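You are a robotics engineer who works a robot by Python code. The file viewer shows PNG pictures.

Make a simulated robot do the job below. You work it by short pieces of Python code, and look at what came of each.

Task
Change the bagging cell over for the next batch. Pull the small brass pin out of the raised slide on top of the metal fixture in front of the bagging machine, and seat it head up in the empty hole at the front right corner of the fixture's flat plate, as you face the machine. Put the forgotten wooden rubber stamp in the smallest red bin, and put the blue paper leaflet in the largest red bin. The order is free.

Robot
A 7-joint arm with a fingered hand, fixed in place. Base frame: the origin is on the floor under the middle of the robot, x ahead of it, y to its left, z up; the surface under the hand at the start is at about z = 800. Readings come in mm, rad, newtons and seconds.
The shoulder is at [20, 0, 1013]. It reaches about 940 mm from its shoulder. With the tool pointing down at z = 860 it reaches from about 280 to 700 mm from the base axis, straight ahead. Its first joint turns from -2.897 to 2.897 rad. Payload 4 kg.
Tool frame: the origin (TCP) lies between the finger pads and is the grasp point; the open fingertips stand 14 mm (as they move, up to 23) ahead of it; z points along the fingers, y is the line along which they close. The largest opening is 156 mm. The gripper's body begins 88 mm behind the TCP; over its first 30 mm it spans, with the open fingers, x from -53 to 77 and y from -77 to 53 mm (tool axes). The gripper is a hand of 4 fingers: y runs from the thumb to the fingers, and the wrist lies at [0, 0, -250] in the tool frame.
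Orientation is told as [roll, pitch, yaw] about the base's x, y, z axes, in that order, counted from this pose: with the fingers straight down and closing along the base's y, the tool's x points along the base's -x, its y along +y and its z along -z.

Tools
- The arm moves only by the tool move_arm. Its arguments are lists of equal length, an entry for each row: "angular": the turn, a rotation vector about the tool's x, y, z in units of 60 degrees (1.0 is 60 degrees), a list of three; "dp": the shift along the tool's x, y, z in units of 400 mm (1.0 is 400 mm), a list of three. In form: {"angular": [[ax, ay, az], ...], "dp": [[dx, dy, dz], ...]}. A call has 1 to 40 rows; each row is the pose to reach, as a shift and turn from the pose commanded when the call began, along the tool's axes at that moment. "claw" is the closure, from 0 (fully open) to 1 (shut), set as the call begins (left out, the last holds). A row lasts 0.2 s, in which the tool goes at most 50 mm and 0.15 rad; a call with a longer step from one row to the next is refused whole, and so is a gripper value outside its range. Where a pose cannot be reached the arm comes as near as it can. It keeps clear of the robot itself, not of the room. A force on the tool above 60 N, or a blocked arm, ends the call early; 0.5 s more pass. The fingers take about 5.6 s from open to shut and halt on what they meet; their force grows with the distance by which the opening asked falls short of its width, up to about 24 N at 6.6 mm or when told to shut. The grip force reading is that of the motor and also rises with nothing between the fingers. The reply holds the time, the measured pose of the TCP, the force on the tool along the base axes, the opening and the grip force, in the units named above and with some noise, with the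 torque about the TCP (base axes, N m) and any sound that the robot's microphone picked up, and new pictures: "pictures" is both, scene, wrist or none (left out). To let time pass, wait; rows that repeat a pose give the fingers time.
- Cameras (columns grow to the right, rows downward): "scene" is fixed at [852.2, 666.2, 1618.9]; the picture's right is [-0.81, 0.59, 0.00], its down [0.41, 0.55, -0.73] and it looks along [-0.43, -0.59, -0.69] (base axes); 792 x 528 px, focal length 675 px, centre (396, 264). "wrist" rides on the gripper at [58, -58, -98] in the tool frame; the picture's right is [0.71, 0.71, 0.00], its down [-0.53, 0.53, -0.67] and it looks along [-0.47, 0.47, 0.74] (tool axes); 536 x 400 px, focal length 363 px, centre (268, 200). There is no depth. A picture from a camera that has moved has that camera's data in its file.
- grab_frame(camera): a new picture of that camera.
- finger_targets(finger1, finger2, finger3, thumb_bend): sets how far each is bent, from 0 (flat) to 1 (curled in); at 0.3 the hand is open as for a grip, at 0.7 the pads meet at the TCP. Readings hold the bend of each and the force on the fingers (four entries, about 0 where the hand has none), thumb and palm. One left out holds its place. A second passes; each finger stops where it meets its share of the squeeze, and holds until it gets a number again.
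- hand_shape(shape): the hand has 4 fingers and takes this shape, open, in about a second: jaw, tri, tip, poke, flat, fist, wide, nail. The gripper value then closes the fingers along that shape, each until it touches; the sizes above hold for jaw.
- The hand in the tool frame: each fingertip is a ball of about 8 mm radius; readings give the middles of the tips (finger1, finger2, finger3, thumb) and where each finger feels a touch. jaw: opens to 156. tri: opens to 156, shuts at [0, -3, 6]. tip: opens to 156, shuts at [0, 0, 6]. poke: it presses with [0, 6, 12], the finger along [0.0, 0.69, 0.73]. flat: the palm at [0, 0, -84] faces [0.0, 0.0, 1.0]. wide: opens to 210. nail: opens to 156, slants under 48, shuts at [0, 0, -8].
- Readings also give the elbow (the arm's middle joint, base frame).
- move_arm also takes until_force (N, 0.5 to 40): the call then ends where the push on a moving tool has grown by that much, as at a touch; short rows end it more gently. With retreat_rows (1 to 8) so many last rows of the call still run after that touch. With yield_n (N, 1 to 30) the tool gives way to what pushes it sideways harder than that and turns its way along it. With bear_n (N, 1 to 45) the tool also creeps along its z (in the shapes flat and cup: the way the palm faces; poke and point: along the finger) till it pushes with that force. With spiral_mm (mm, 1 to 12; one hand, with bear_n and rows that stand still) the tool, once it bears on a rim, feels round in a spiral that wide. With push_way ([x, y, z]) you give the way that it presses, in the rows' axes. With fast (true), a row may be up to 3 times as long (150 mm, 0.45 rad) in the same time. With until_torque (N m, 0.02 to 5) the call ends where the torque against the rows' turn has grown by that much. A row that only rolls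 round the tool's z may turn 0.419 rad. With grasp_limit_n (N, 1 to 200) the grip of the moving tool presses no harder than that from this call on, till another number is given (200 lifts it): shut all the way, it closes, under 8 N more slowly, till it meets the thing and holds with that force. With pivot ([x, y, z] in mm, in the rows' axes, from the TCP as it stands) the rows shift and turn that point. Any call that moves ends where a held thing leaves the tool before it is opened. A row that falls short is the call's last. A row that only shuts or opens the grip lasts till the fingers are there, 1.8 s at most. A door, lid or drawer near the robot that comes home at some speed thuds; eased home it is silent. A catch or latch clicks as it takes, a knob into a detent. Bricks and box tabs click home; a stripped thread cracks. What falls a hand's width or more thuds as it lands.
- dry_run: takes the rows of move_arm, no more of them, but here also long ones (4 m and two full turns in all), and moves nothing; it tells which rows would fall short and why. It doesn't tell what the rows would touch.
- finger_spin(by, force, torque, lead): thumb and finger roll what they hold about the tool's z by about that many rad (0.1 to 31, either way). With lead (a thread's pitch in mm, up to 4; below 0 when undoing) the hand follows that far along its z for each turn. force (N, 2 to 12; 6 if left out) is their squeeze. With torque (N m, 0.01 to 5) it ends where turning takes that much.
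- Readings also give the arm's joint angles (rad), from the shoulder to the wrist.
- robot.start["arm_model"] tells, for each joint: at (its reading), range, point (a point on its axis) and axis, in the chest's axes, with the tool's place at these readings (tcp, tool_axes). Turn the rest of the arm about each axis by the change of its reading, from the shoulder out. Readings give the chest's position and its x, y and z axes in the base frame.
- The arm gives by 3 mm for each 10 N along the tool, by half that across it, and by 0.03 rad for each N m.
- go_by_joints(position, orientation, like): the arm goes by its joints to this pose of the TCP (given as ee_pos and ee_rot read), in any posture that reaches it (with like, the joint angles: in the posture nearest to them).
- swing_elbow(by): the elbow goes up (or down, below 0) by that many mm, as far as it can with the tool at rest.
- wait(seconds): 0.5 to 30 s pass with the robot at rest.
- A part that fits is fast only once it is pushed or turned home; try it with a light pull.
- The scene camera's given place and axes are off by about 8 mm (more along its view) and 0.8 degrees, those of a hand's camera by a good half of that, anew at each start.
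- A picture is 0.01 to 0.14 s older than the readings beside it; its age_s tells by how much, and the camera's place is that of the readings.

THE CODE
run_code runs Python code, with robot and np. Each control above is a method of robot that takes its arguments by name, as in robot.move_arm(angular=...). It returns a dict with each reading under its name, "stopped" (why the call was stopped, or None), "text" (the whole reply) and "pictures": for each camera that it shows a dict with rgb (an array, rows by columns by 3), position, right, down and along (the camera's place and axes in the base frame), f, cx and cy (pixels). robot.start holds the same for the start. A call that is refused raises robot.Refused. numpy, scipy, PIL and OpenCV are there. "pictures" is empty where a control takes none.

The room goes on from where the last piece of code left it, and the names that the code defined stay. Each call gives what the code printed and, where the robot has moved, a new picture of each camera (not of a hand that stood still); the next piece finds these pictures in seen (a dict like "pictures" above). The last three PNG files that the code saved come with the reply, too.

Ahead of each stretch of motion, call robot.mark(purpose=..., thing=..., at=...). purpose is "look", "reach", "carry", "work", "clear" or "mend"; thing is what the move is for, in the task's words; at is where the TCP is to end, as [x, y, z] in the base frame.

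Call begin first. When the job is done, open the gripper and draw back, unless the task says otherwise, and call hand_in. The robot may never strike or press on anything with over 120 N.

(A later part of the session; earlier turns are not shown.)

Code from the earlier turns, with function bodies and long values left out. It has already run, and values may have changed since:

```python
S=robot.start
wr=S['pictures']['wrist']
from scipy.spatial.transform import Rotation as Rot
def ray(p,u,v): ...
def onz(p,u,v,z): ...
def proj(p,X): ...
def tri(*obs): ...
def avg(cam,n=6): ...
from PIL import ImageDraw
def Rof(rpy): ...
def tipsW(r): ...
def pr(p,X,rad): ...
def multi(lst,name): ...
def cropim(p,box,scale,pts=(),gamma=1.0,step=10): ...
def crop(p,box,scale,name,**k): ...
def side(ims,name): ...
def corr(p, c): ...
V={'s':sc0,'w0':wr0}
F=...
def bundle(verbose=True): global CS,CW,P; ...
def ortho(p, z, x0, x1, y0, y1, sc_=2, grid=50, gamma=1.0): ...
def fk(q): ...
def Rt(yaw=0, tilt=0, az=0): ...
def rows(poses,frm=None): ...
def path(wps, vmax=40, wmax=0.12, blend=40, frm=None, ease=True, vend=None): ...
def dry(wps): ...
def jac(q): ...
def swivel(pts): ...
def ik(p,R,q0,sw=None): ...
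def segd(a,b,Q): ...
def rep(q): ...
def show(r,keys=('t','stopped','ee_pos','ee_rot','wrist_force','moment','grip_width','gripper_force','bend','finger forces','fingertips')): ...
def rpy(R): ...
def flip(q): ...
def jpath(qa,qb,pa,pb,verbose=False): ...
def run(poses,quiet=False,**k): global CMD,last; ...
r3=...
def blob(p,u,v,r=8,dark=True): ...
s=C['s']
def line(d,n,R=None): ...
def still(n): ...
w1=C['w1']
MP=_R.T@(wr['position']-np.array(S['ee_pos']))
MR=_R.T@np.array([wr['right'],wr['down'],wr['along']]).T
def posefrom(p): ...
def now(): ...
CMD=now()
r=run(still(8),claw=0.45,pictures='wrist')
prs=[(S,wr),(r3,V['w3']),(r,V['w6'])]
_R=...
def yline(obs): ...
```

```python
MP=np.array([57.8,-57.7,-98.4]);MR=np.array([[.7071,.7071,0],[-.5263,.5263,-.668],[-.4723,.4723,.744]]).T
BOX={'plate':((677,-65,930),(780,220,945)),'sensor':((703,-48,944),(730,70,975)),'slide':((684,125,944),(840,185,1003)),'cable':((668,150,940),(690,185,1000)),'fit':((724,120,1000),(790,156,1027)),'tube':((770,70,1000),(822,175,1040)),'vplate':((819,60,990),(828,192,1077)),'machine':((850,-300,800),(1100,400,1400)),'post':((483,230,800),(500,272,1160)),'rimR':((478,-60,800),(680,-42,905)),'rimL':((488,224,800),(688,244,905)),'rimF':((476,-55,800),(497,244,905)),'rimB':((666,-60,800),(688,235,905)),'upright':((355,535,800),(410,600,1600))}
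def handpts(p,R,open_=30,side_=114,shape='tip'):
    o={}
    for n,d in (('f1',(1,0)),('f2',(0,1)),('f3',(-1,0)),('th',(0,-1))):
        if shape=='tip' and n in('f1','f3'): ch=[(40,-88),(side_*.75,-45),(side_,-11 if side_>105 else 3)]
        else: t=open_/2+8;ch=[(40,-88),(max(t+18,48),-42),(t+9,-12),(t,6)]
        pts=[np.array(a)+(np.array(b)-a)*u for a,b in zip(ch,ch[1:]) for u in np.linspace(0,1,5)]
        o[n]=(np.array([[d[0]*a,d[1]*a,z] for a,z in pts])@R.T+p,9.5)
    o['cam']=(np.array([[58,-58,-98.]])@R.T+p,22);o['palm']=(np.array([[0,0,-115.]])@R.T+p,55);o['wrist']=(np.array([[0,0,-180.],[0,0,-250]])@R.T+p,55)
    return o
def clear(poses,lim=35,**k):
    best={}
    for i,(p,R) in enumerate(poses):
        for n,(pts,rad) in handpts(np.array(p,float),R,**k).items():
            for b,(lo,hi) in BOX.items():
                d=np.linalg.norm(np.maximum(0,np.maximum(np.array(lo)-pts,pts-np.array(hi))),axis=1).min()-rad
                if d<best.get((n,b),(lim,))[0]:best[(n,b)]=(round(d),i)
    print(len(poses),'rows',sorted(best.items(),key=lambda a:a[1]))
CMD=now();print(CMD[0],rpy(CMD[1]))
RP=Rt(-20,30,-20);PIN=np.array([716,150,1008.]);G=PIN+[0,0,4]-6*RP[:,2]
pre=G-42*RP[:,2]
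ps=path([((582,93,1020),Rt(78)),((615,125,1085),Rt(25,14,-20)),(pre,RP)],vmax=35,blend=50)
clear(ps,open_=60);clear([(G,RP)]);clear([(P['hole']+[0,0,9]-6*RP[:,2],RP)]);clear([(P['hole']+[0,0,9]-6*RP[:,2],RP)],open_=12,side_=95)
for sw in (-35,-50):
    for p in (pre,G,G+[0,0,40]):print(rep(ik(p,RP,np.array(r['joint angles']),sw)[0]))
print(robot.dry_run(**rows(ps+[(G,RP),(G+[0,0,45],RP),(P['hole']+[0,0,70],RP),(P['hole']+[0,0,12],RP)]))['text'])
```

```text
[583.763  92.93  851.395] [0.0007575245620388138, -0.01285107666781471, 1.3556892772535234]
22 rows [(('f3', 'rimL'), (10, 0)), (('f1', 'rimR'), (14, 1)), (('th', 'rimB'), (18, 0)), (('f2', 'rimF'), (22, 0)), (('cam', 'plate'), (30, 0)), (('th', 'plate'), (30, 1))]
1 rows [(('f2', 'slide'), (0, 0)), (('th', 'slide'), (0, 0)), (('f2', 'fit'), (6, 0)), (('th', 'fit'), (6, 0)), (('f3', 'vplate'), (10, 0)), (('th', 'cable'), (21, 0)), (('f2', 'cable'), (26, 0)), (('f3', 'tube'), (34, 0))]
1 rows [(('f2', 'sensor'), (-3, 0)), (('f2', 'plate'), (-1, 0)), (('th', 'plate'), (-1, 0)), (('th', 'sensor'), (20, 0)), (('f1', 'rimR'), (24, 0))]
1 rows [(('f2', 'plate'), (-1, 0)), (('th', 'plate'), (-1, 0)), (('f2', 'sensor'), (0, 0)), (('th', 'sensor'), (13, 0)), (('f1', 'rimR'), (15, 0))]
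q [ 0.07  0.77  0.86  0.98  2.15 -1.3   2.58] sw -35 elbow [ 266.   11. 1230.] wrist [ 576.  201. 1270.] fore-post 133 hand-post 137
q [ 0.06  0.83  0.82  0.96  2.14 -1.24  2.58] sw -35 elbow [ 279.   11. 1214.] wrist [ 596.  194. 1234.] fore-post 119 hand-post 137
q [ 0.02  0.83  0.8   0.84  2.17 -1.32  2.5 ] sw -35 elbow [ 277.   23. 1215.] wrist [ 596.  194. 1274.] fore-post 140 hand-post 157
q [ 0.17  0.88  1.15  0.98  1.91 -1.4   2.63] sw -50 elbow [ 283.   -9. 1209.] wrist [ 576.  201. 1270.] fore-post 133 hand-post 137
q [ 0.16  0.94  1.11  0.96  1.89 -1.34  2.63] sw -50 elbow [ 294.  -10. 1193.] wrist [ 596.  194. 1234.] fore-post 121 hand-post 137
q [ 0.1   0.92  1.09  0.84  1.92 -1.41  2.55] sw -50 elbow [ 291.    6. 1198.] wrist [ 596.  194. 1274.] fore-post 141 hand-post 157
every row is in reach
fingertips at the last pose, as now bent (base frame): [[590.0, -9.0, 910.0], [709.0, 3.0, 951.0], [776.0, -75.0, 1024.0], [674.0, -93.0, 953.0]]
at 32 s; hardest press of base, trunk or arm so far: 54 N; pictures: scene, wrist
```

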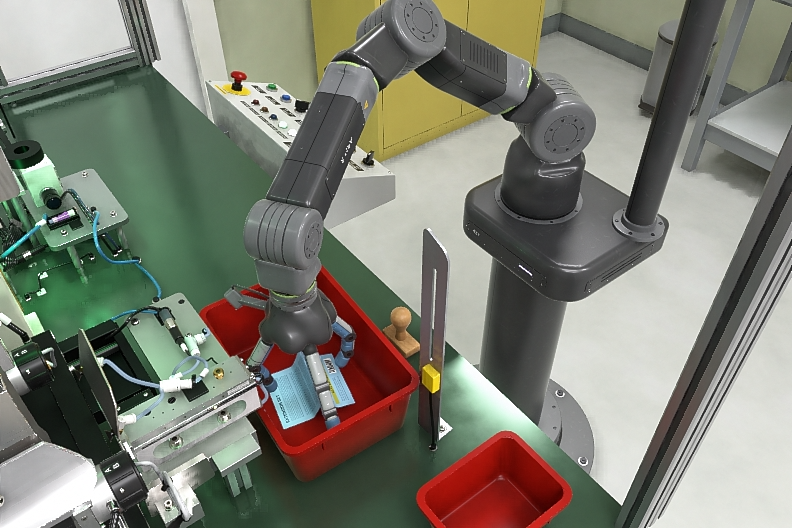

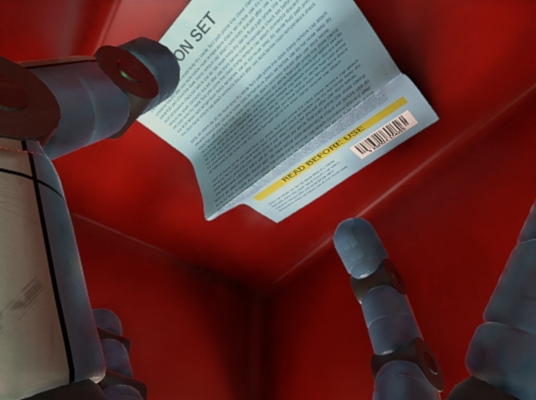

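```python
robot.mark(purpose='reach',thing='small brass pin',at=G.round(0).tolist())
r=run(ps,claw=0.8)
V['w7']=avg('wrist',8);V['s7']=avg('scene',6);r7=r
print(now()[0],CMD[0],Rot.from_matrix(now()[1]@RP.T).as_rotvec())
w7=corr(V['w7'],CW);c=proj(w7,PIN)
crop(w7,(c[0]-90,c[1]-70,c[0]+90,c[1]+70),7,'a.png',pts=[proj(w7,P[n]) for n in('h1','h2','pad')]+[c]+[pr(w7,t,8) for t in tipsW(r)[[1,3]]])
```

```text
t: 36.9
ee_pos: [693.7, 160.3, 1053.0]
ee_rot: [-0.01, -0.524, -0.343]
wrist_force: [0.4, 0.6, 0.6]
moment: [0.02, 0.04, 0.04]
grip_width: 30.8
gripper_force: 0.1
shape: tip
bend: [0.02, 0.62, 0.02, 0.62]
finger forces: [0.0, 0.1, 0.1, 0.0, 0.0, 0.0]
fingertips: [[113.3, 0.5, -11.3], [0.0, 23.0, 5.2], [-114.0, -0.2, -11.5], [0.4, -23.3, 5.6]]
joint angles: [-0.024, 0.721, 0.646, 0.965, 2.304, -1.25, 2.531]
elbow: [256.2, 24.1, 1238.7]
joints allow a turn about the tool's z of: [0.524, -5.585]
chest position: [0.6, 1.0, 1012.8]
chest axes: [[1.0, 0.0, 0.0], [0.0, 1.0, 0.0], [0.0, 0.0, 1.0]]
hardest press of base, trunk or arm so far: 54 N
stops so far: 1
q [-0.02  0.72  0.65  0.96  2.3  -1.25  2.53] sw -26 elbow [ 257.   28. 1238.] wrist [ 577.  203. 1270.] fore-post 131 hand-post 137
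[ 692.103  159.126 1053.327] [ 693.447  158.208 1053.569] [-0.008 -0.001  0.003]
at 37 s; hardest press of base, trunk or arm so far: 54 N; pictures: scene, wrist, a.png
```

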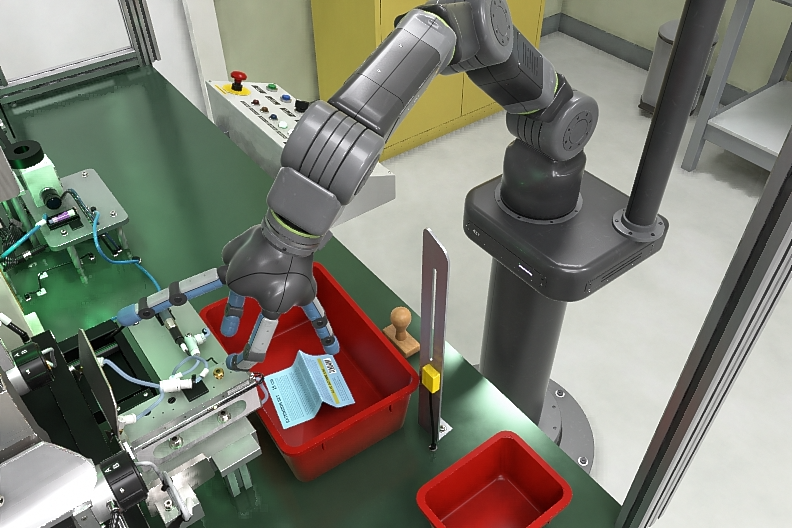

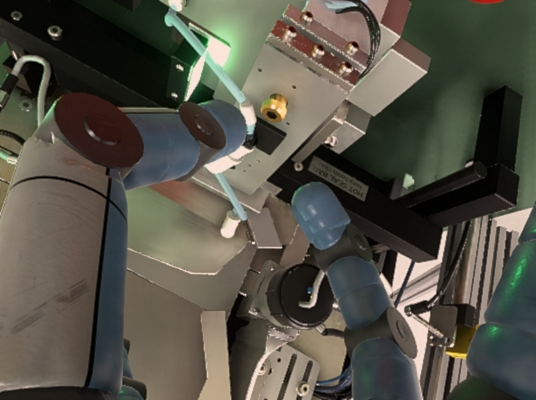

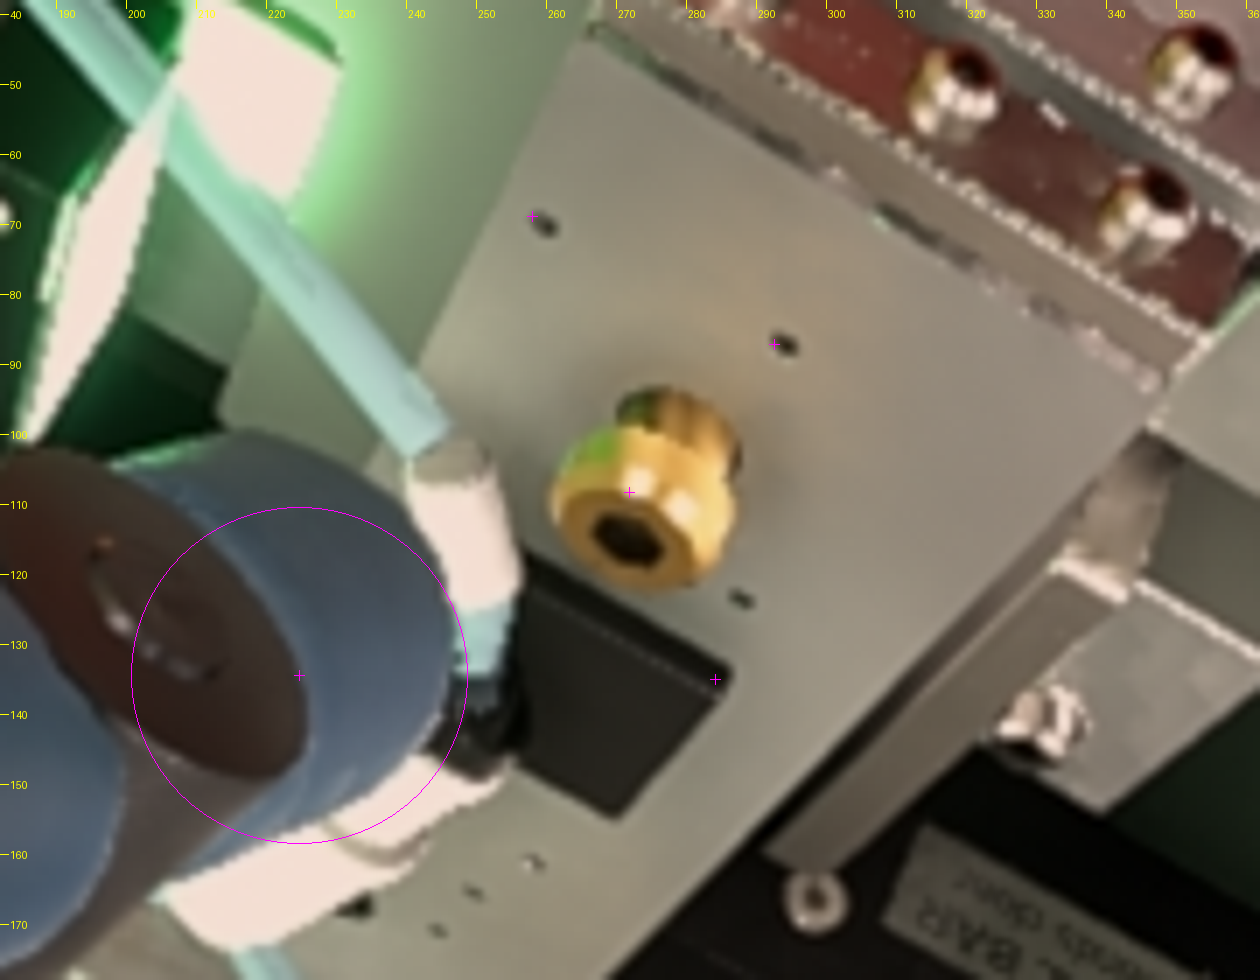

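```python
F['h1'].update(w7=blob(V['w7'],294.2,87.3,5),w1=(175.8,189.3))
F['h2'].update(w7=blob(V['w7'],259.7,70,5),w1=(164.6,182.3))
F['h3']={'s':(213.8,387.3),'w7':blob(V['w7'],288,123.6,3)}
F['pad']['w7']=(286.5,135.6)
F['sock']={'s':(217.9,371.1),'w7':blob(V['w7'],271.6,114.5,7)}
F['sw']={'s':(204.4,372.6),'w1':(156.4,195.6),'w7':(249,114)}
F['sw0']={'s':(206.8,369.8),'w7':(246.4,103.8)}
F['sw1']={'s':(202.1,375.8),'w7':(251,124)}
F['blk']['w7']=(427,70)
C=bundle();s=C['s'];w7=C['w7']
def circ(p,c,rad,n=24,ax=None):
    R=np.eye(3) if ax is None else Rot.align_vectors([ax],[[0,0,1]])[0].as_matrix()
    return [proj(p,np.array(c)+rad*(R@[np.cos(a),np.sin(a),0])) for a in np.linspace(0,2*np.pi,n+1)]
def overlay(p,box,scale,polys,**k):
    box=[int(round(b)) for b in box];im=cropim(p,box,scale,**k);d=ImageDraw.Draw(im)
    for pl in polys:d.line([((q[0]-box[0])*scale,(q[1]-box[1])*scale) for q in pl],fill='magenta')
    return im
top=P['sock'];zs=np.mean([P[n][2] for n in('h1','h2','h3')]);print(top,zs)
side([overlay(w7,(250,85,300,130),14,[circ(w7,top,5.3),circ(w7,top-[0,0,.8],6),circ(w7,top-[0,0,4],6),circ(w7,[top[0],top[1],zs],4.5)]),cropim(w7,(250,85,300,130),14)],'a.png')
T7=tipsW(r7)
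side([cropim(w7,(170,80,380,270),4,[pr(w7,t,8) for t in T7[[1,3]]]),cropim(C['s7'],(200,290,290,400),7,[pr(s,t,8) for t in T7])],'b.png')
```

```text
blob [294.21  87.26] [2.21  3.646]
blob [259.9   70.24] [2.325 3.747]
blob [287.95 123.68] [1.886 3.478]
blob [271.69 115.3 ] [ 6.281 10.681]
CS [ 8.065  3.473 16.641] [ 3.375 -8.786 19.654] CW [ 0.885  0.506 -6.52 ] [-1.596  1.463  1.005]
h1 [ 703.4  153.1 1001.9] {'s': (-0.3, -0.1), 'w0': (-0.0, -0.0), 'w7': (0.1, -0.1), 'w1': (0.1, 0.1)}
h2 [ 705.3  136.8 1002. ] {'s': (-0.3, -0.1), 'w0': (-0.0, 0.3), 'w7': (0.1, -0.2), 'w1': (0.1, 0.2)}
blk [711.6 217.6 934.7] {'s': (0.2, 0.0), 'w0': (-0.4, -0.8), 'w1': (-0.5, -0.6), 'w7': (0.3, 0.5)}
blk2 [761.6 218.1 935.7] {'s': (-0.2, -0.1), 'w0': (0.3, -0.1)}
pad [ 735.1  163.9 1003.5] {'s': (-0.1, 0.0), 'w0': (0.0, 0.2), 'w1': (0.5, 0.2), 'w7': (-0.2, -0.2)}
slot_top [ 486.8  250.3 1110.7] {'s': (0.2, -0.0), 'w0': (0.2, -0.2), 'w1': (-0.5, 0.2)}
slot_bot [486.4 250.  956.1] {'s': (0.6, -0.0), 'w0': (-0.4, 0.0)}
foot [458.  267.9 800.6] {'s': (-0.1, 0.1), 'w0': (0.2, -0.3), 'w2': (-0.3, 0.4), 'w1': (0.1, -0.1)}
hole [688.6 -45.9 944.1] {'s': (0.0, -0.3), 'w1': (-0.1, 0.5), 'w3': (0.1, -0.3)}
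knob [419.5  98.6 859.2] {'s': (-0.2, 0.0), 'w2': (0.1, 0.0)}
stc1 [433.6  69.2 813. ] {'s': (-0.3, 0.0), 'w2': (0.2, -0.0)}
stc2 [405.6 129.9 812.5] {'s': (-0.3, 0.1), 'w2': (0.2, 0.0)}
lc1 [ 655.6 -248.6  799.1] {'s': (0.5, 0.1), 'w3': (-0.2, 0.0)}
h3 [ 728.3  161.  1001.7] {'s': (-0.0, -0.0), 'w7': (0.0, -0.0)}
sock [ 716.4  150.8 1011.1] {'s': (-0.1, -0.0), 'w7': (0.0, -0.0)}
sw [ 728.7  141.8 1008.2] {'s': (0.3, 0.3), 'w1': (0.2, -0.0), 'w7': (-0.2, 0.0)}
sw0 [ 724.5  138.4 1006.8] {'s': (0.3, 0.2), 'w7': (-0.1, 0.0)}
sw1 [ 733.   145.1 1009.6] {'s': (0.1, 0.1), 'w7': (-0.0, 0.0)}
[('s', [0.5, -0.4]), ('s', [-0.6, -0.3]), ('s', [-0.3, -0.1]), ('w0', [1.3, 0.2]), ('w0', [1.9, -0.4]), ('s', [-0.1, -0.3]), ('s', [-0.7, 0.5])]
[ 716.36   150.836 1011.125] 1001.8808701818111
at 37 s; hardest press of base, trunk or arm so far: 54 N; pictures: a.png, b.png
```

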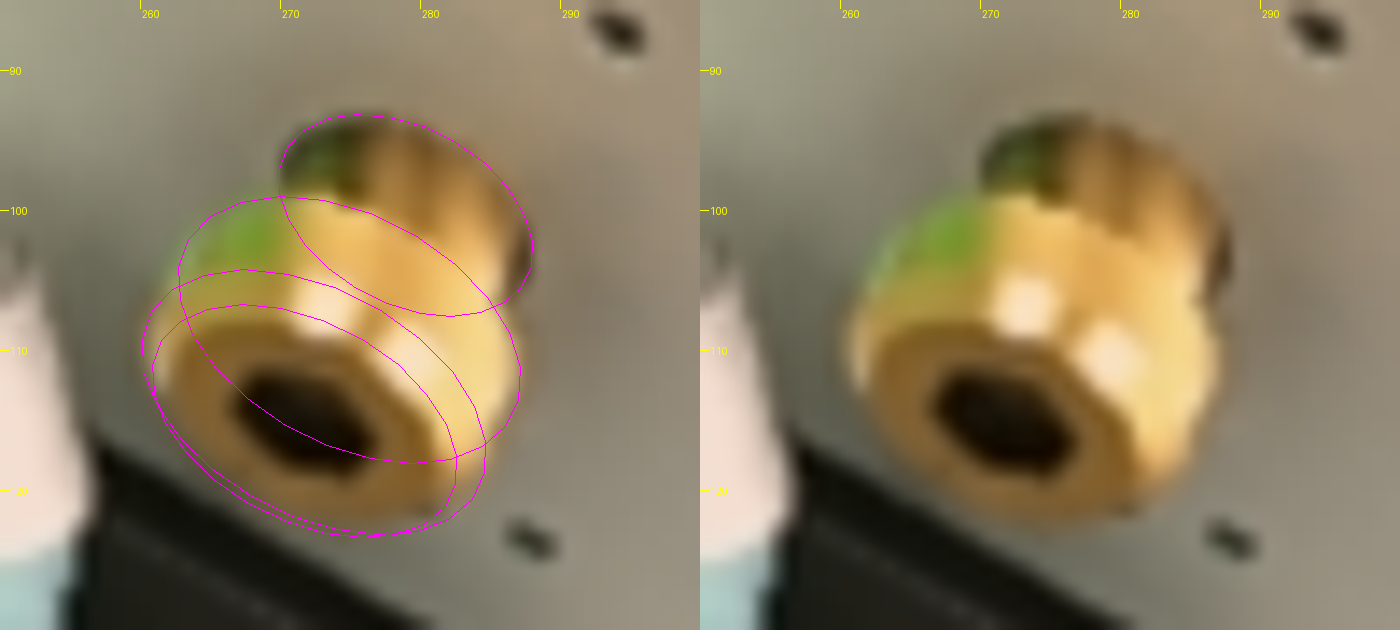

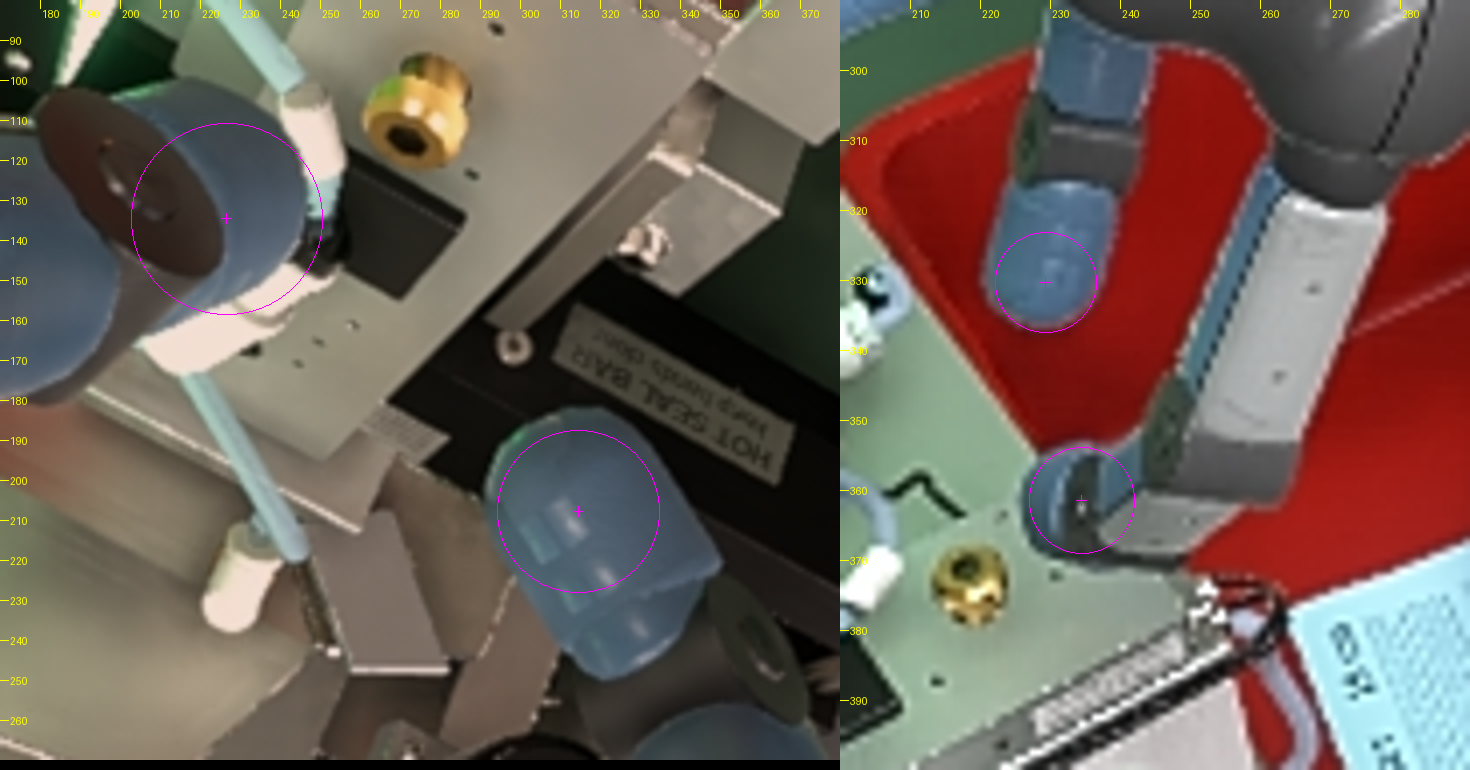

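```python
def uncorr_pose(Cv):
    # tool pose from a bundle-corrected wrist view
    B2=np.array([Cv['right'],Cv['down'],Cv['along']]).T;B=B2@Rot.from_rotvec(CW[:3]).as_matrix().T
    return posefrom(dict(position=Cv['position']-B@CW[3:],right=B[:,0],down=B[:,1],along=B[:,2]))
CMD=uncorr_pose(w7);print(CMD[0])
RP=Rt(-26,30,-26);TM=np.array([0,0,5.6])
G=np.array([top[0],top[1],zs+9.3])-RP@TM
robot.mark(purpose='reach',thing='small brass pin',at=G.round(1).tolist())
ps=path([(G+[0,0,7],RP)],vmax=9);clear(ps+[(G,RP)],open_=21)
r=run(ps+[ps[-1]],claw=0.86)
V['w8']=avg('wrist',6);V['s8']=avg('scene',6);r8=r
print(now()[0],CMD[0],Rot.from_matrix(now()[1]@RP.T).as_rotvec())
w8=corr(V['w8'],CW);c=proj(w8,top);pn=now();T8=pn[0]+np.array(r['fingertips'])@pn[1].T
side([cropim(w8,(c[0]-70,c[1]-70,c[0]+70,c[1]+80),6,pts=[proj(w8,P[n]) for n in('h1','h2','h3','pad')]+[c]+[pr(w8,t,8) for t in T8[[1,3]]]),cropim(V['s8'],(185,325,260,410),10,[pr(s,t,8) for t in T8])],'a.png')
```

```text
[ 692.018  159.003 1053.43 ]
8 rows [(('f2', 'slide'), (-2, 7)), (('th', 'slide'), (-2, 7)), (('f2', 'fit'), (2, 7)), (('th', 'fit'), (6, 6)), (('f3', 'vplate'), (13, 7)), (('th', 'cable'), (17, 7)), (('f2', 'cable'), (27, 7)), (('f3', 'tube'), (33, 7)), (('f1', 'cable'), (34, 7))]
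t: 38.8
ee_pos: [715.5, 153.8, 1022.0]
ee_rot: [-0.003, -0.524, -0.452]
wrist_force: [-0.2, -0.5, 0.1]
moment: [0.01, -0.01, -0.01]
grip_width: 21.9
gripper_force: 0.0
shape: tip
bend: [0.05, 0.64, 0.08, 0.64]
finger forces: [0.0, 0.0, 0.1, 0.1, 0.0, 0.0]
fingertips: [[113.3, 0.5, -11.3], [0.0, 19.2, 5.7], [-110.2, 0.4, -6.9], [0.3, -18.4, 6.7]]
joint angles: [-0.082, 0.829, 0.597, 0.85, 2.267, -1.274, 2.611]
elbow: [276.5, 40.1, 1210.8]
joints allow a turn about the tool's z of: [0.349, -5.585]
chest position: [0.6, 1.0, 1012.8]
chest axes: [[1.0, 0.0, 0.0], [0.0, 1.0, 0.0], [0.0, 0.0, 1.0]]
hardest press of base, trunk or arm so far: 54 N
stops so far: 1
q [-0.08  0.83  0.6   0.85  2.27 -1.27  2.61] sw -26 elbow [ 278.   42. 1210.] wrist [ 603.  209. 1240.] fore-post 112 hand-post 142
[ 713.859  153.011 1022.584] [ 713.843  152.063 1023.031] [-0.001  0.001  0.   ]
at 39 s; hardest press of base, trunk or arm so far: 54 N; pictures: scene, wrist, a.png
```

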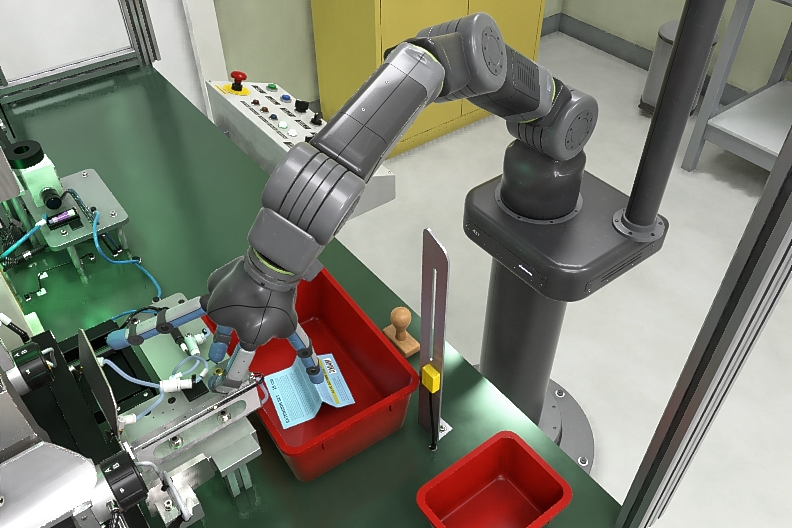

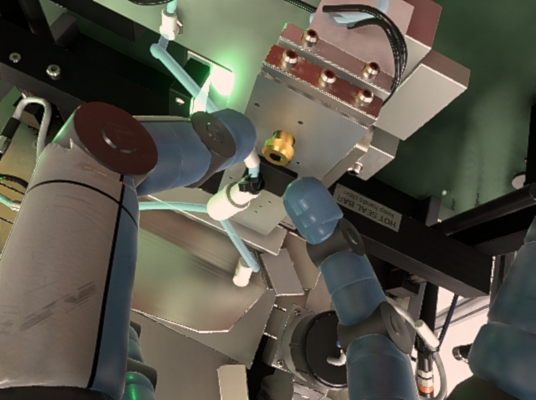

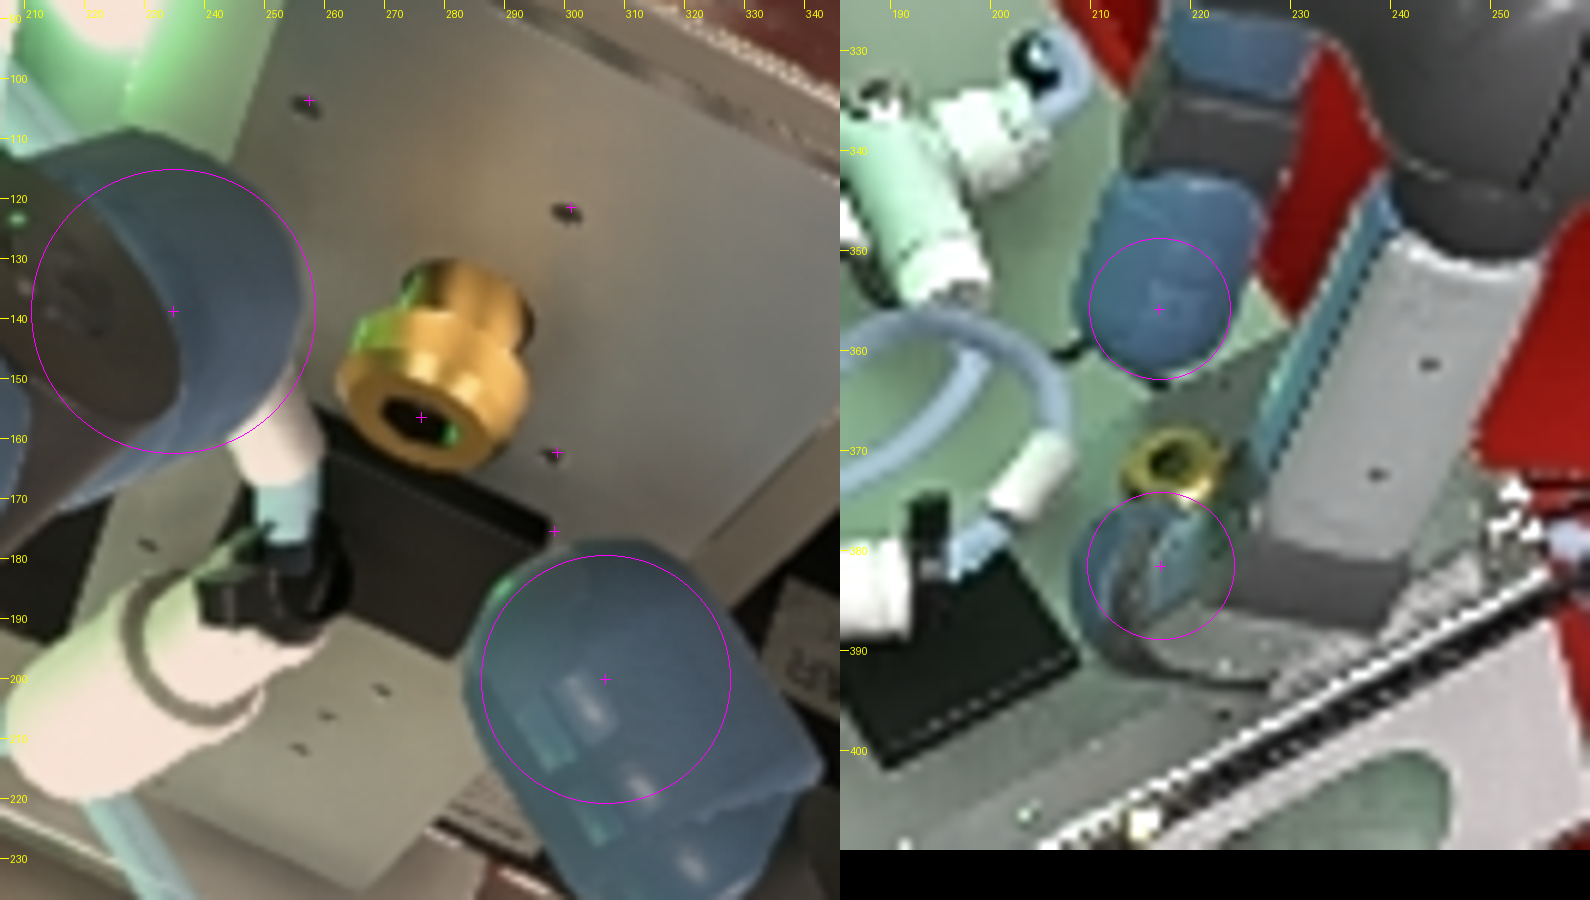

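```python
r=run(line((0,-0.9,-9),8),until_force=2.0)
print(now()[0])
V['w9']=avg('wrist',4);V['s9']=avg('scene',4);r9=r
def view(k,r,name='a.png',feat=('h1','h2','h3','pad'),ctr=None,sbox=(185,325,260,410)):
    w_=corr(V['w'+k],CW);pn=posefrom(V['w'+k]);c=proj(w_,top if ctr is None else ctr);T_=pn[0]+np.array(r['fingertips'])@pn[1].T
    print('tips',T_[[1,3]],T_[[1,3]].mean(0))
    side([cropim(w_,(c[0]-70,c[1]-80,c[0]+70,c[1]+70),6,pts=[proj(w_,P[n]) for n in feat]+[c]+[pr(w_,t,8) for t in T_[[1,3]]]),cropim(V['s'+k],sbox,10,[pr(s,t,8) for t in T_])],name)
view('9',r)
```

```text
** CMD resynced
t: 40.6
ee_pos: [714.2, 154.5, 1018.6]
ee_rot: [-0.003, -0.524, -0.452]
wrist_force: [0.0, 0.5, 0.9]
moment: [0.01, -0.03, 0.0]
grip_width: 21.6
gripper_force: 0.0
shape: tip
bend: [0.05, 0.65, 0.07, 0.64]
finger forces: [0.0, 1.0, 0.0, 0.1, 0.0, 0.1]
fingertips: [[113.3, 0.5, -11.3], [0.0, 19.2, 5.7], [-110.8, 0.5, -8.4], [0.3, -18.4, 6.7]]
touch: [-, [4.1, 17.1, 14.7], -, -]
joint angles: [-0.075, 0.824, 0.597, 0.874, 2.267, -1.26, 2.621]
elbow: [278.3, 38.1, 1213.2]
joints allow a turn about the tool's z of: [0.349, -5.585]
chest position: [0.6, 1.0, 1012.8]
chest axes: [[1.0, 0.0, 0.0], [0.0, 1.0, 0.0], [0.0, 0.0, 1.0]]
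hardest press of base, trunk or arm so far: 54 N
stops so far: 1
stopped in row 7: the force on the tool changed by as much as was asked; the commanded pose now lies on the row's line, as far along as the tool got
q [-0.08  0.82  0.6   0.87  2.27 -1.26  2.62] sw -26 elbow [ 278.   40. 1212.] wrist [ 602.  209. 1235.] fore-post 109 hand-post 139
[ 712.161  152.698 1017.816]
tips [[ 723.114  168.72  1012.871]
 [ 706.894  134.797 1011.87 ]] [ 715.004  151.759 1012.37 ]
at 41 s; hardest press of base, trunk or arm so far: 54 N; pictures: scene, wrist, a.png
```

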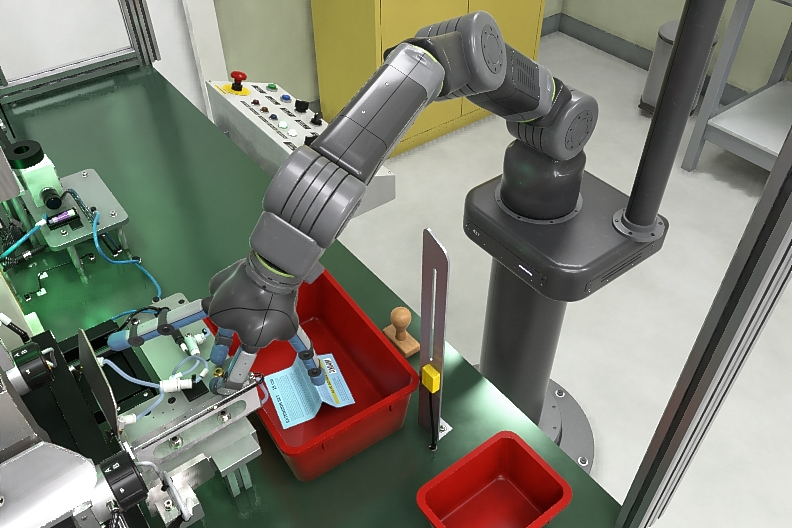

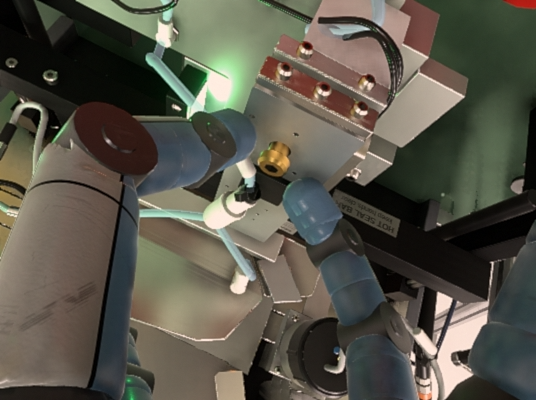

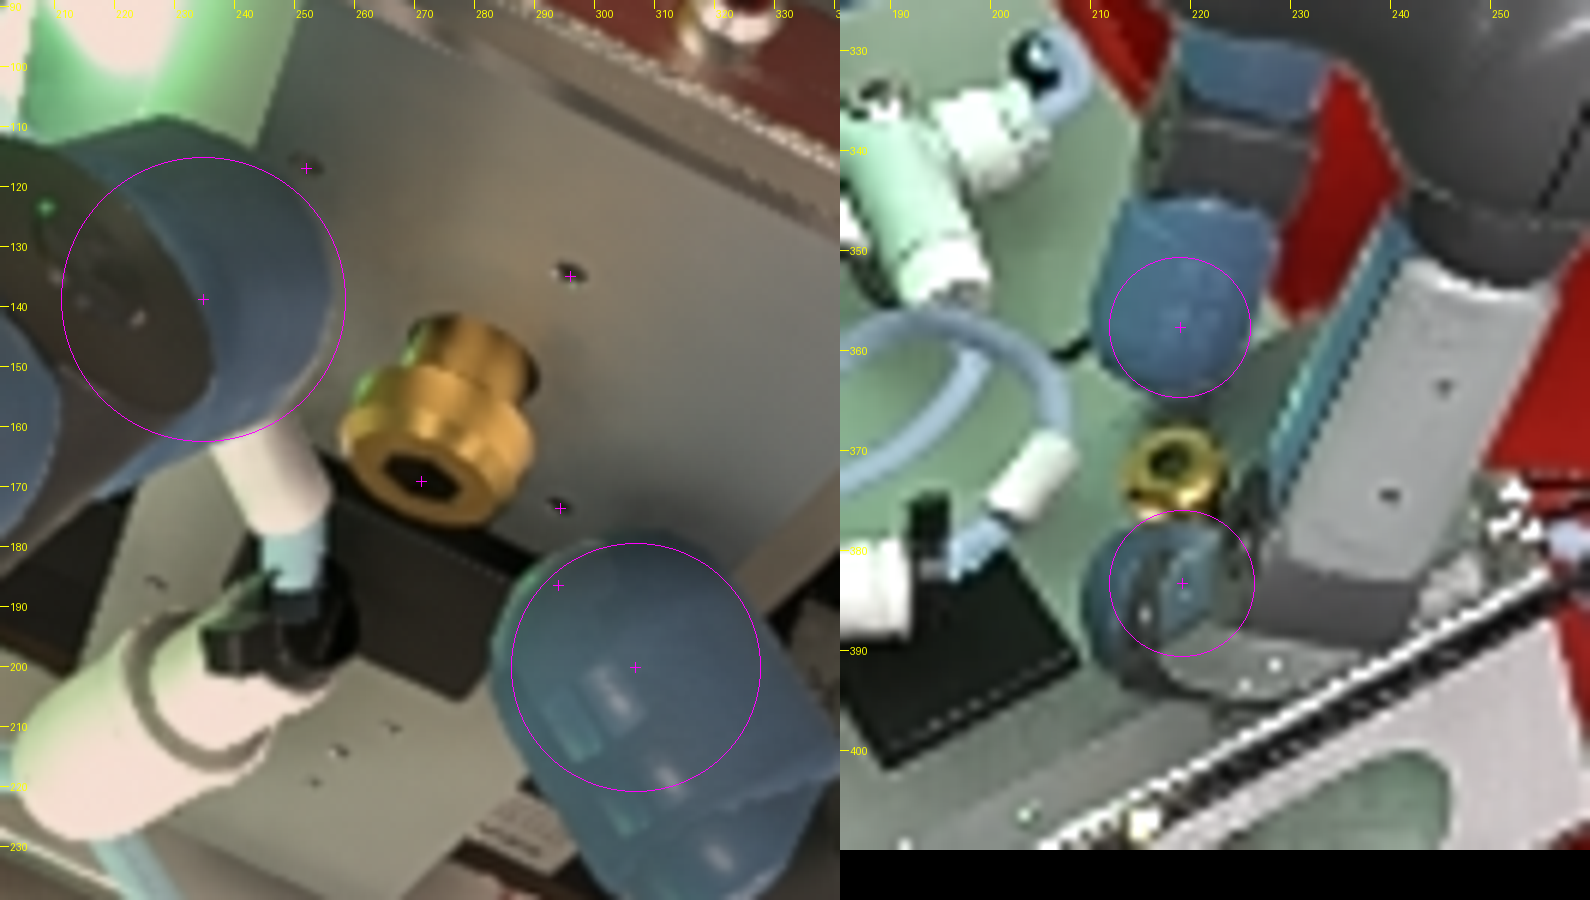

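```python
CMD=now()
r=run(still(5),claw=1.0,grasp_limit_n=14)
print(now()[0])
V['w10']=avg('wrist',4);V['s10']=avg('scene',4);r10=r
view('10',r)
```

```text
t: 42.5
ee_pos: [714.2, 154.5, 1018.9]
ee_rot: [-0.003, -0.524, -0.452]
wrist_force: [-0.8, -0.5, 2.1]
mean force: [0.18, 0.01, 0.36]
moment: [-0.01, 0.0, -0.02]
grip_width: 11.6
gripper_force: 8.1
shape: tip
bend: [0.26, 0.7, 0.26, 0.67]
finger forces: [0.0, 4.9, 0.0, 0.0, 5.0, 0.0]
fingertips: [[90.8, 0.6, 5.6], [-0.3, 10.2, 4.4], [-91.0, -0.3, 4.0], [0.0, -10.9, 4.9]]
touch: [-, [1.2, 4.4, 7.2], -, [1.3, -5.3, 7.2]]
joint angles: [-0.075, 0.824, 0.597, 0.873, 2.267, -1.262, 2.621]
elbow: [277.3, 38.3, 1211.6]
joints allow a turn about the tool's z of: [0.349, -5.585]
chest position: [0.6, 1.0, 1012.8]
chest axes: [[1.0, 0.0, 0.0], [0.0, 1.0, 0.0], [0.0, 0.0, 1.0]]
hardest press of base, trunk or arm so far: 54 N
stops so far: 1
q [-0.08  0.82  0.6   0.87  2.27 -1.26  2.62] sw -26 elbow [ 278.   40. 1212.] wrist [ 602.  209. 1235.] fore-post 110 hand-post 139
[ 712.07   152.773 1018.13 ]
tips [[ 718.74   160.869 1014.462]
 [ 709.506  141.896 1013.893]] [ 714.123  151.383 1014.178]
at 43 s; hardest press of base, trunk or arm so far: 54 N; pictures: scene, wrist, a.png
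```

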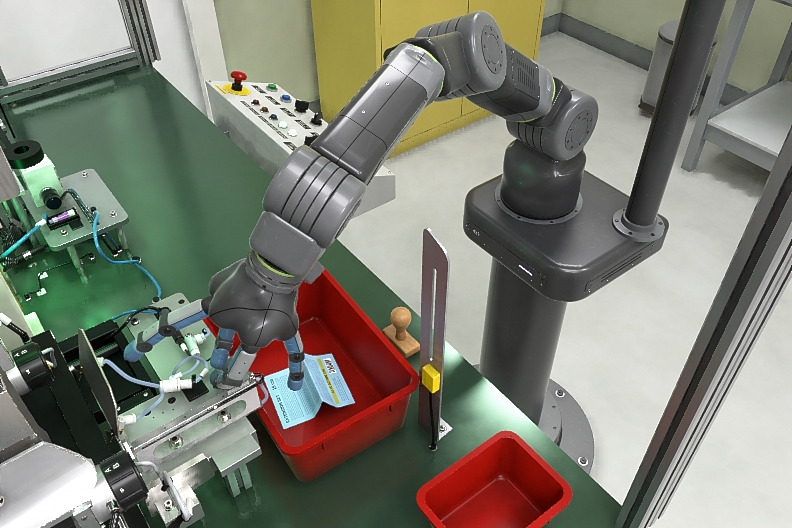

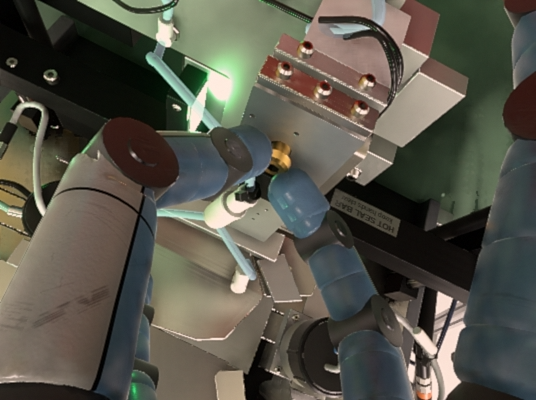

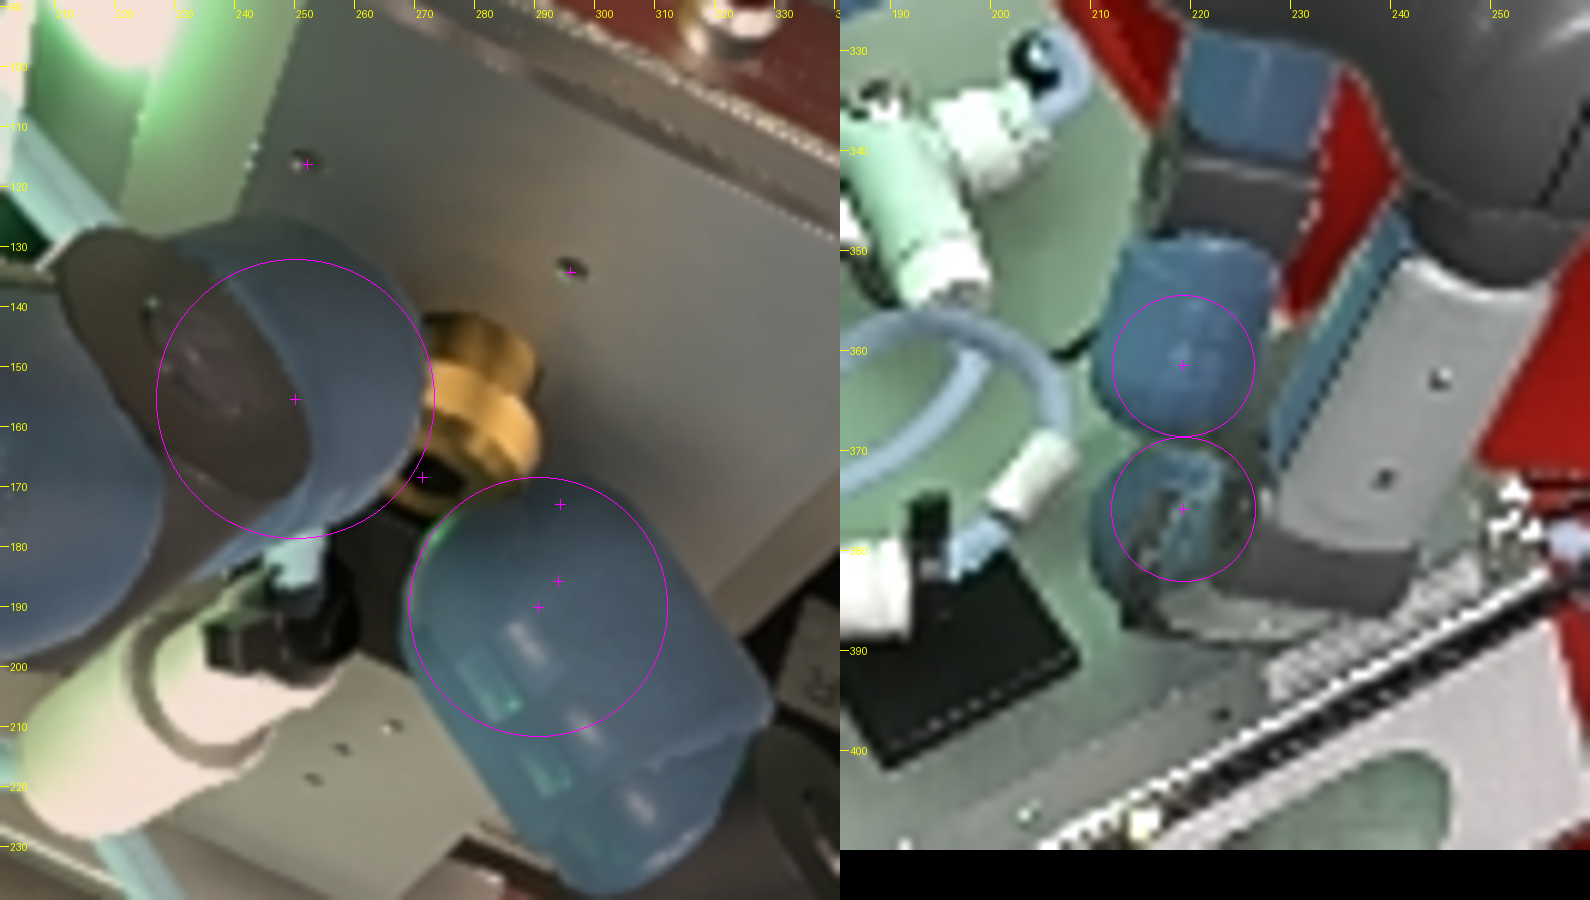

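```python
DOWN=(RP.T@np.array([0,0,-1.])).tolist()
CMD=now()
r=run(line((1.4,-0.6,0),3),claw=0.89,quiet=True);print(now()[0],r['grip_width'],r['fingertips'],r['finger forces'],r.get('touch'))
r=run(still(5),bear_n=4.5,push_way=DOWN,quiet=True);print(now()[0],r['wrist_force'],r['fingertips'],r['finger forces'],r.get('touch'))
V['w11']=avg('wrist',4);V['s11']=avg('scene',4);r11=r
view('11',r)
```

```text
[ 714.488  153.284 1017.95 ] 15.7 [[107.2, 0.0, -4.1], [0.2, 14.7, 5.7], [-110.2, 0.5, -7.3], [-0.8, -16.5, 5.7]] [0.0, 0.0, 0.0, 0.0, 0.5, 0.0] [None, None, None, [4.9, -17.2, 14.9]]
** CMD resynced
[ 713.893  152.616 1017.702] [-0.1, 0.7, 5.8] [[112.0, 0.0, -8.5], [-0.6, 16.0, 5.9], [-108.4, 0.5, -4.3], [-0.8, -16.5, 5.7]] [0.1, 0.7, 0.0, 0.0, 4.5, 0.1] [None, [4.0, 15.8, 15.4], None, [5.6, -17.1, 15.0]]
tips [[ 723.987  165.5   1012.877]
 [ 709.915  136.205 1013.205]] [ 716.951  150.852 1013.041]
at 46 s; hardest press of base, trunk or arm so far: 54 N; pictures: scene, wrist, a.png
```

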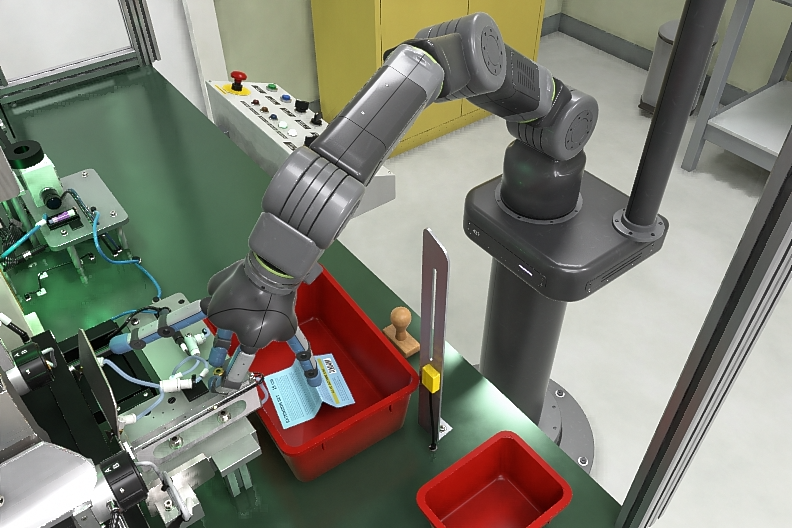

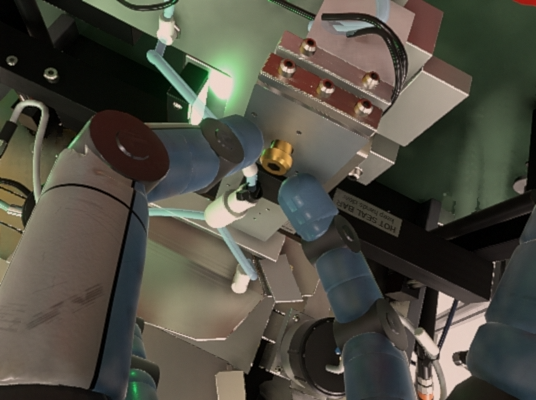

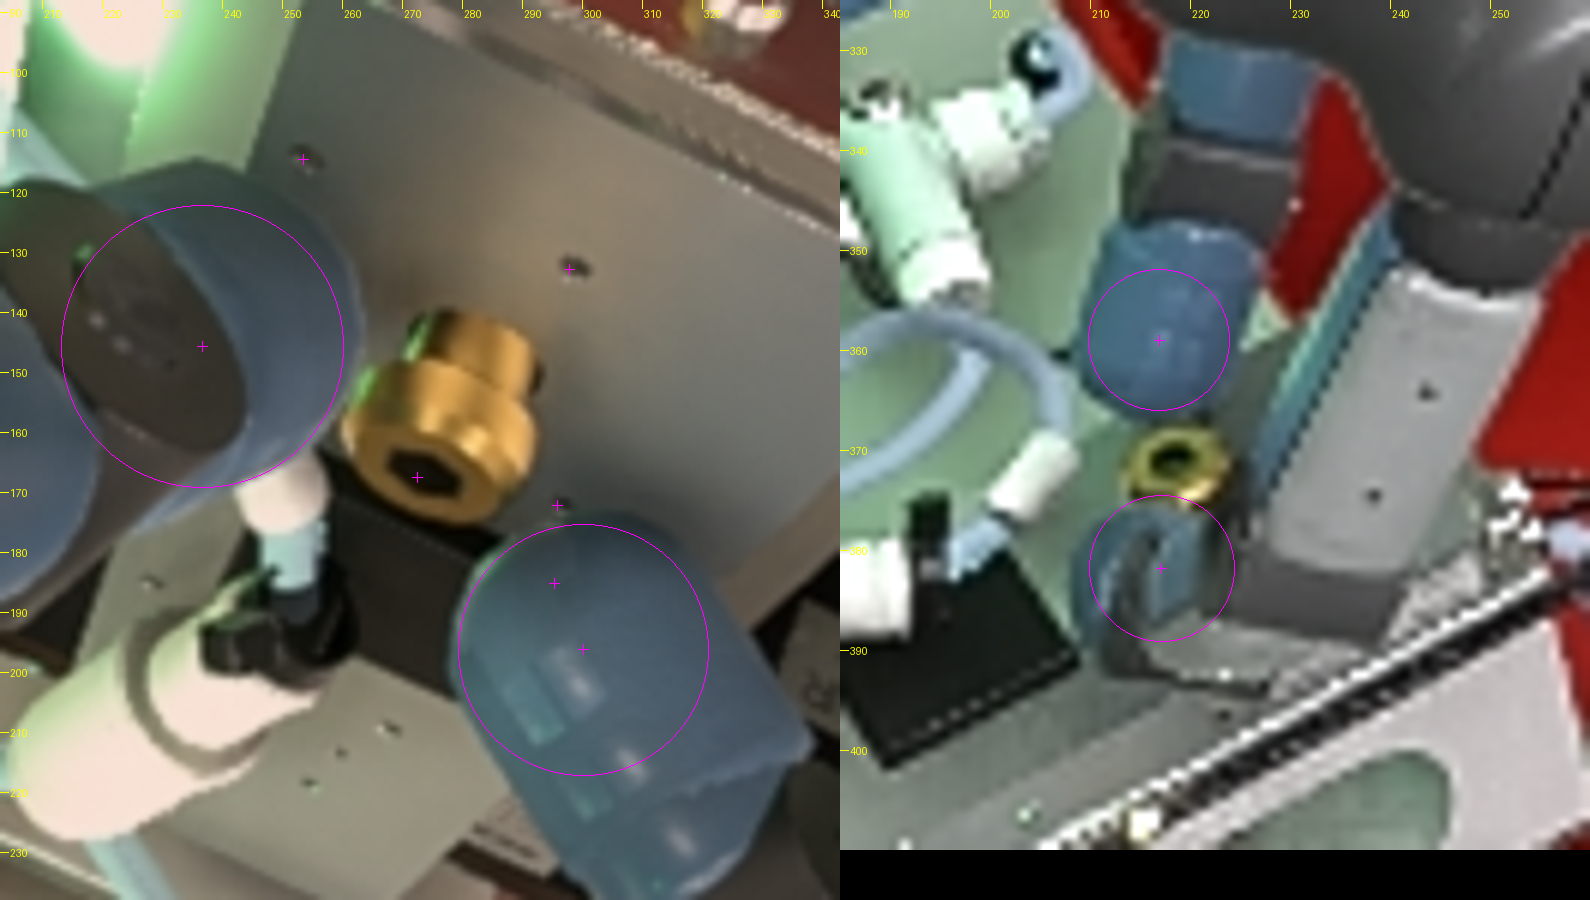

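```python
r=run(still(8),claw=1.0,grasp_limit_n=14,bear_n=4.5,push_way=DOWN)
print(now()[0])
V['w12']=avg('wrist',4);V['s12']=avg('scene',4);r12=r
view('12',r)
```

```text
** CMD resynced
t: 48.2
ee_pos: [718.3, 150.7, 1015.8]
ee_rot: [-0.003, -0.527, -0.453]
wrist_force: [2.3, -5.0, 5.2]
mean force: [0.12, -2.35, 3.92]
moment: [-0.03, -0.05, -0.02]
grip_width: 10.2
gripper_force: 13.7
shape: tip
bend: [0.26, 0.75, 0.27, 0.68]
finger forces: [0.0, 9.7, 0.1, 0.0, 9.4, 0.0]
fingertips: [[91.8, 0.4, 3.8], [-4.6, 1.1, -0.4], [-90.2, 0.1, 4.2], [-0.9, -7.6, 3.3]]
touch: [-, [0.3, 1.0, 6.5], -, [0.9, -2.3, 5.6]]
joint angles: [-0.075, 0.831, 0.593, 0.866, 2.262, -1.258, 2.62]
elbow: [278.1, 38.9, 1208.1]
joints allow a turn about the tool's z of: [0.349, -5.585]
chest position: [0.5, 0.9, 1012.8]
chest axes: [[1.0, 0.0, 0.0001], [0.0, 1.0, 0.0002], [-0.0001, -0.0002, 1.0]]
hardest press of base, trunk or arm so far: 54 N
stops so far: 1
q [-0.08  0.83  0.59  0.87  2.26 -1.26  2.62] sw -26 elbow [ 279.   40. 1210.] wrist [ 605.  207. 1233.] fore-post 110 hand-post 140
[ 716.863  150.73  1015.673]
tips [[ 720.739  150.074 1018.334]
 [ 715.725  142.822 1013.3  ]] [ 718.232  146.448 1015.817]
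at 48 s; hardest press of base, trunk or arm so far: 54 N; pictures: scene, wrist, a.png
```

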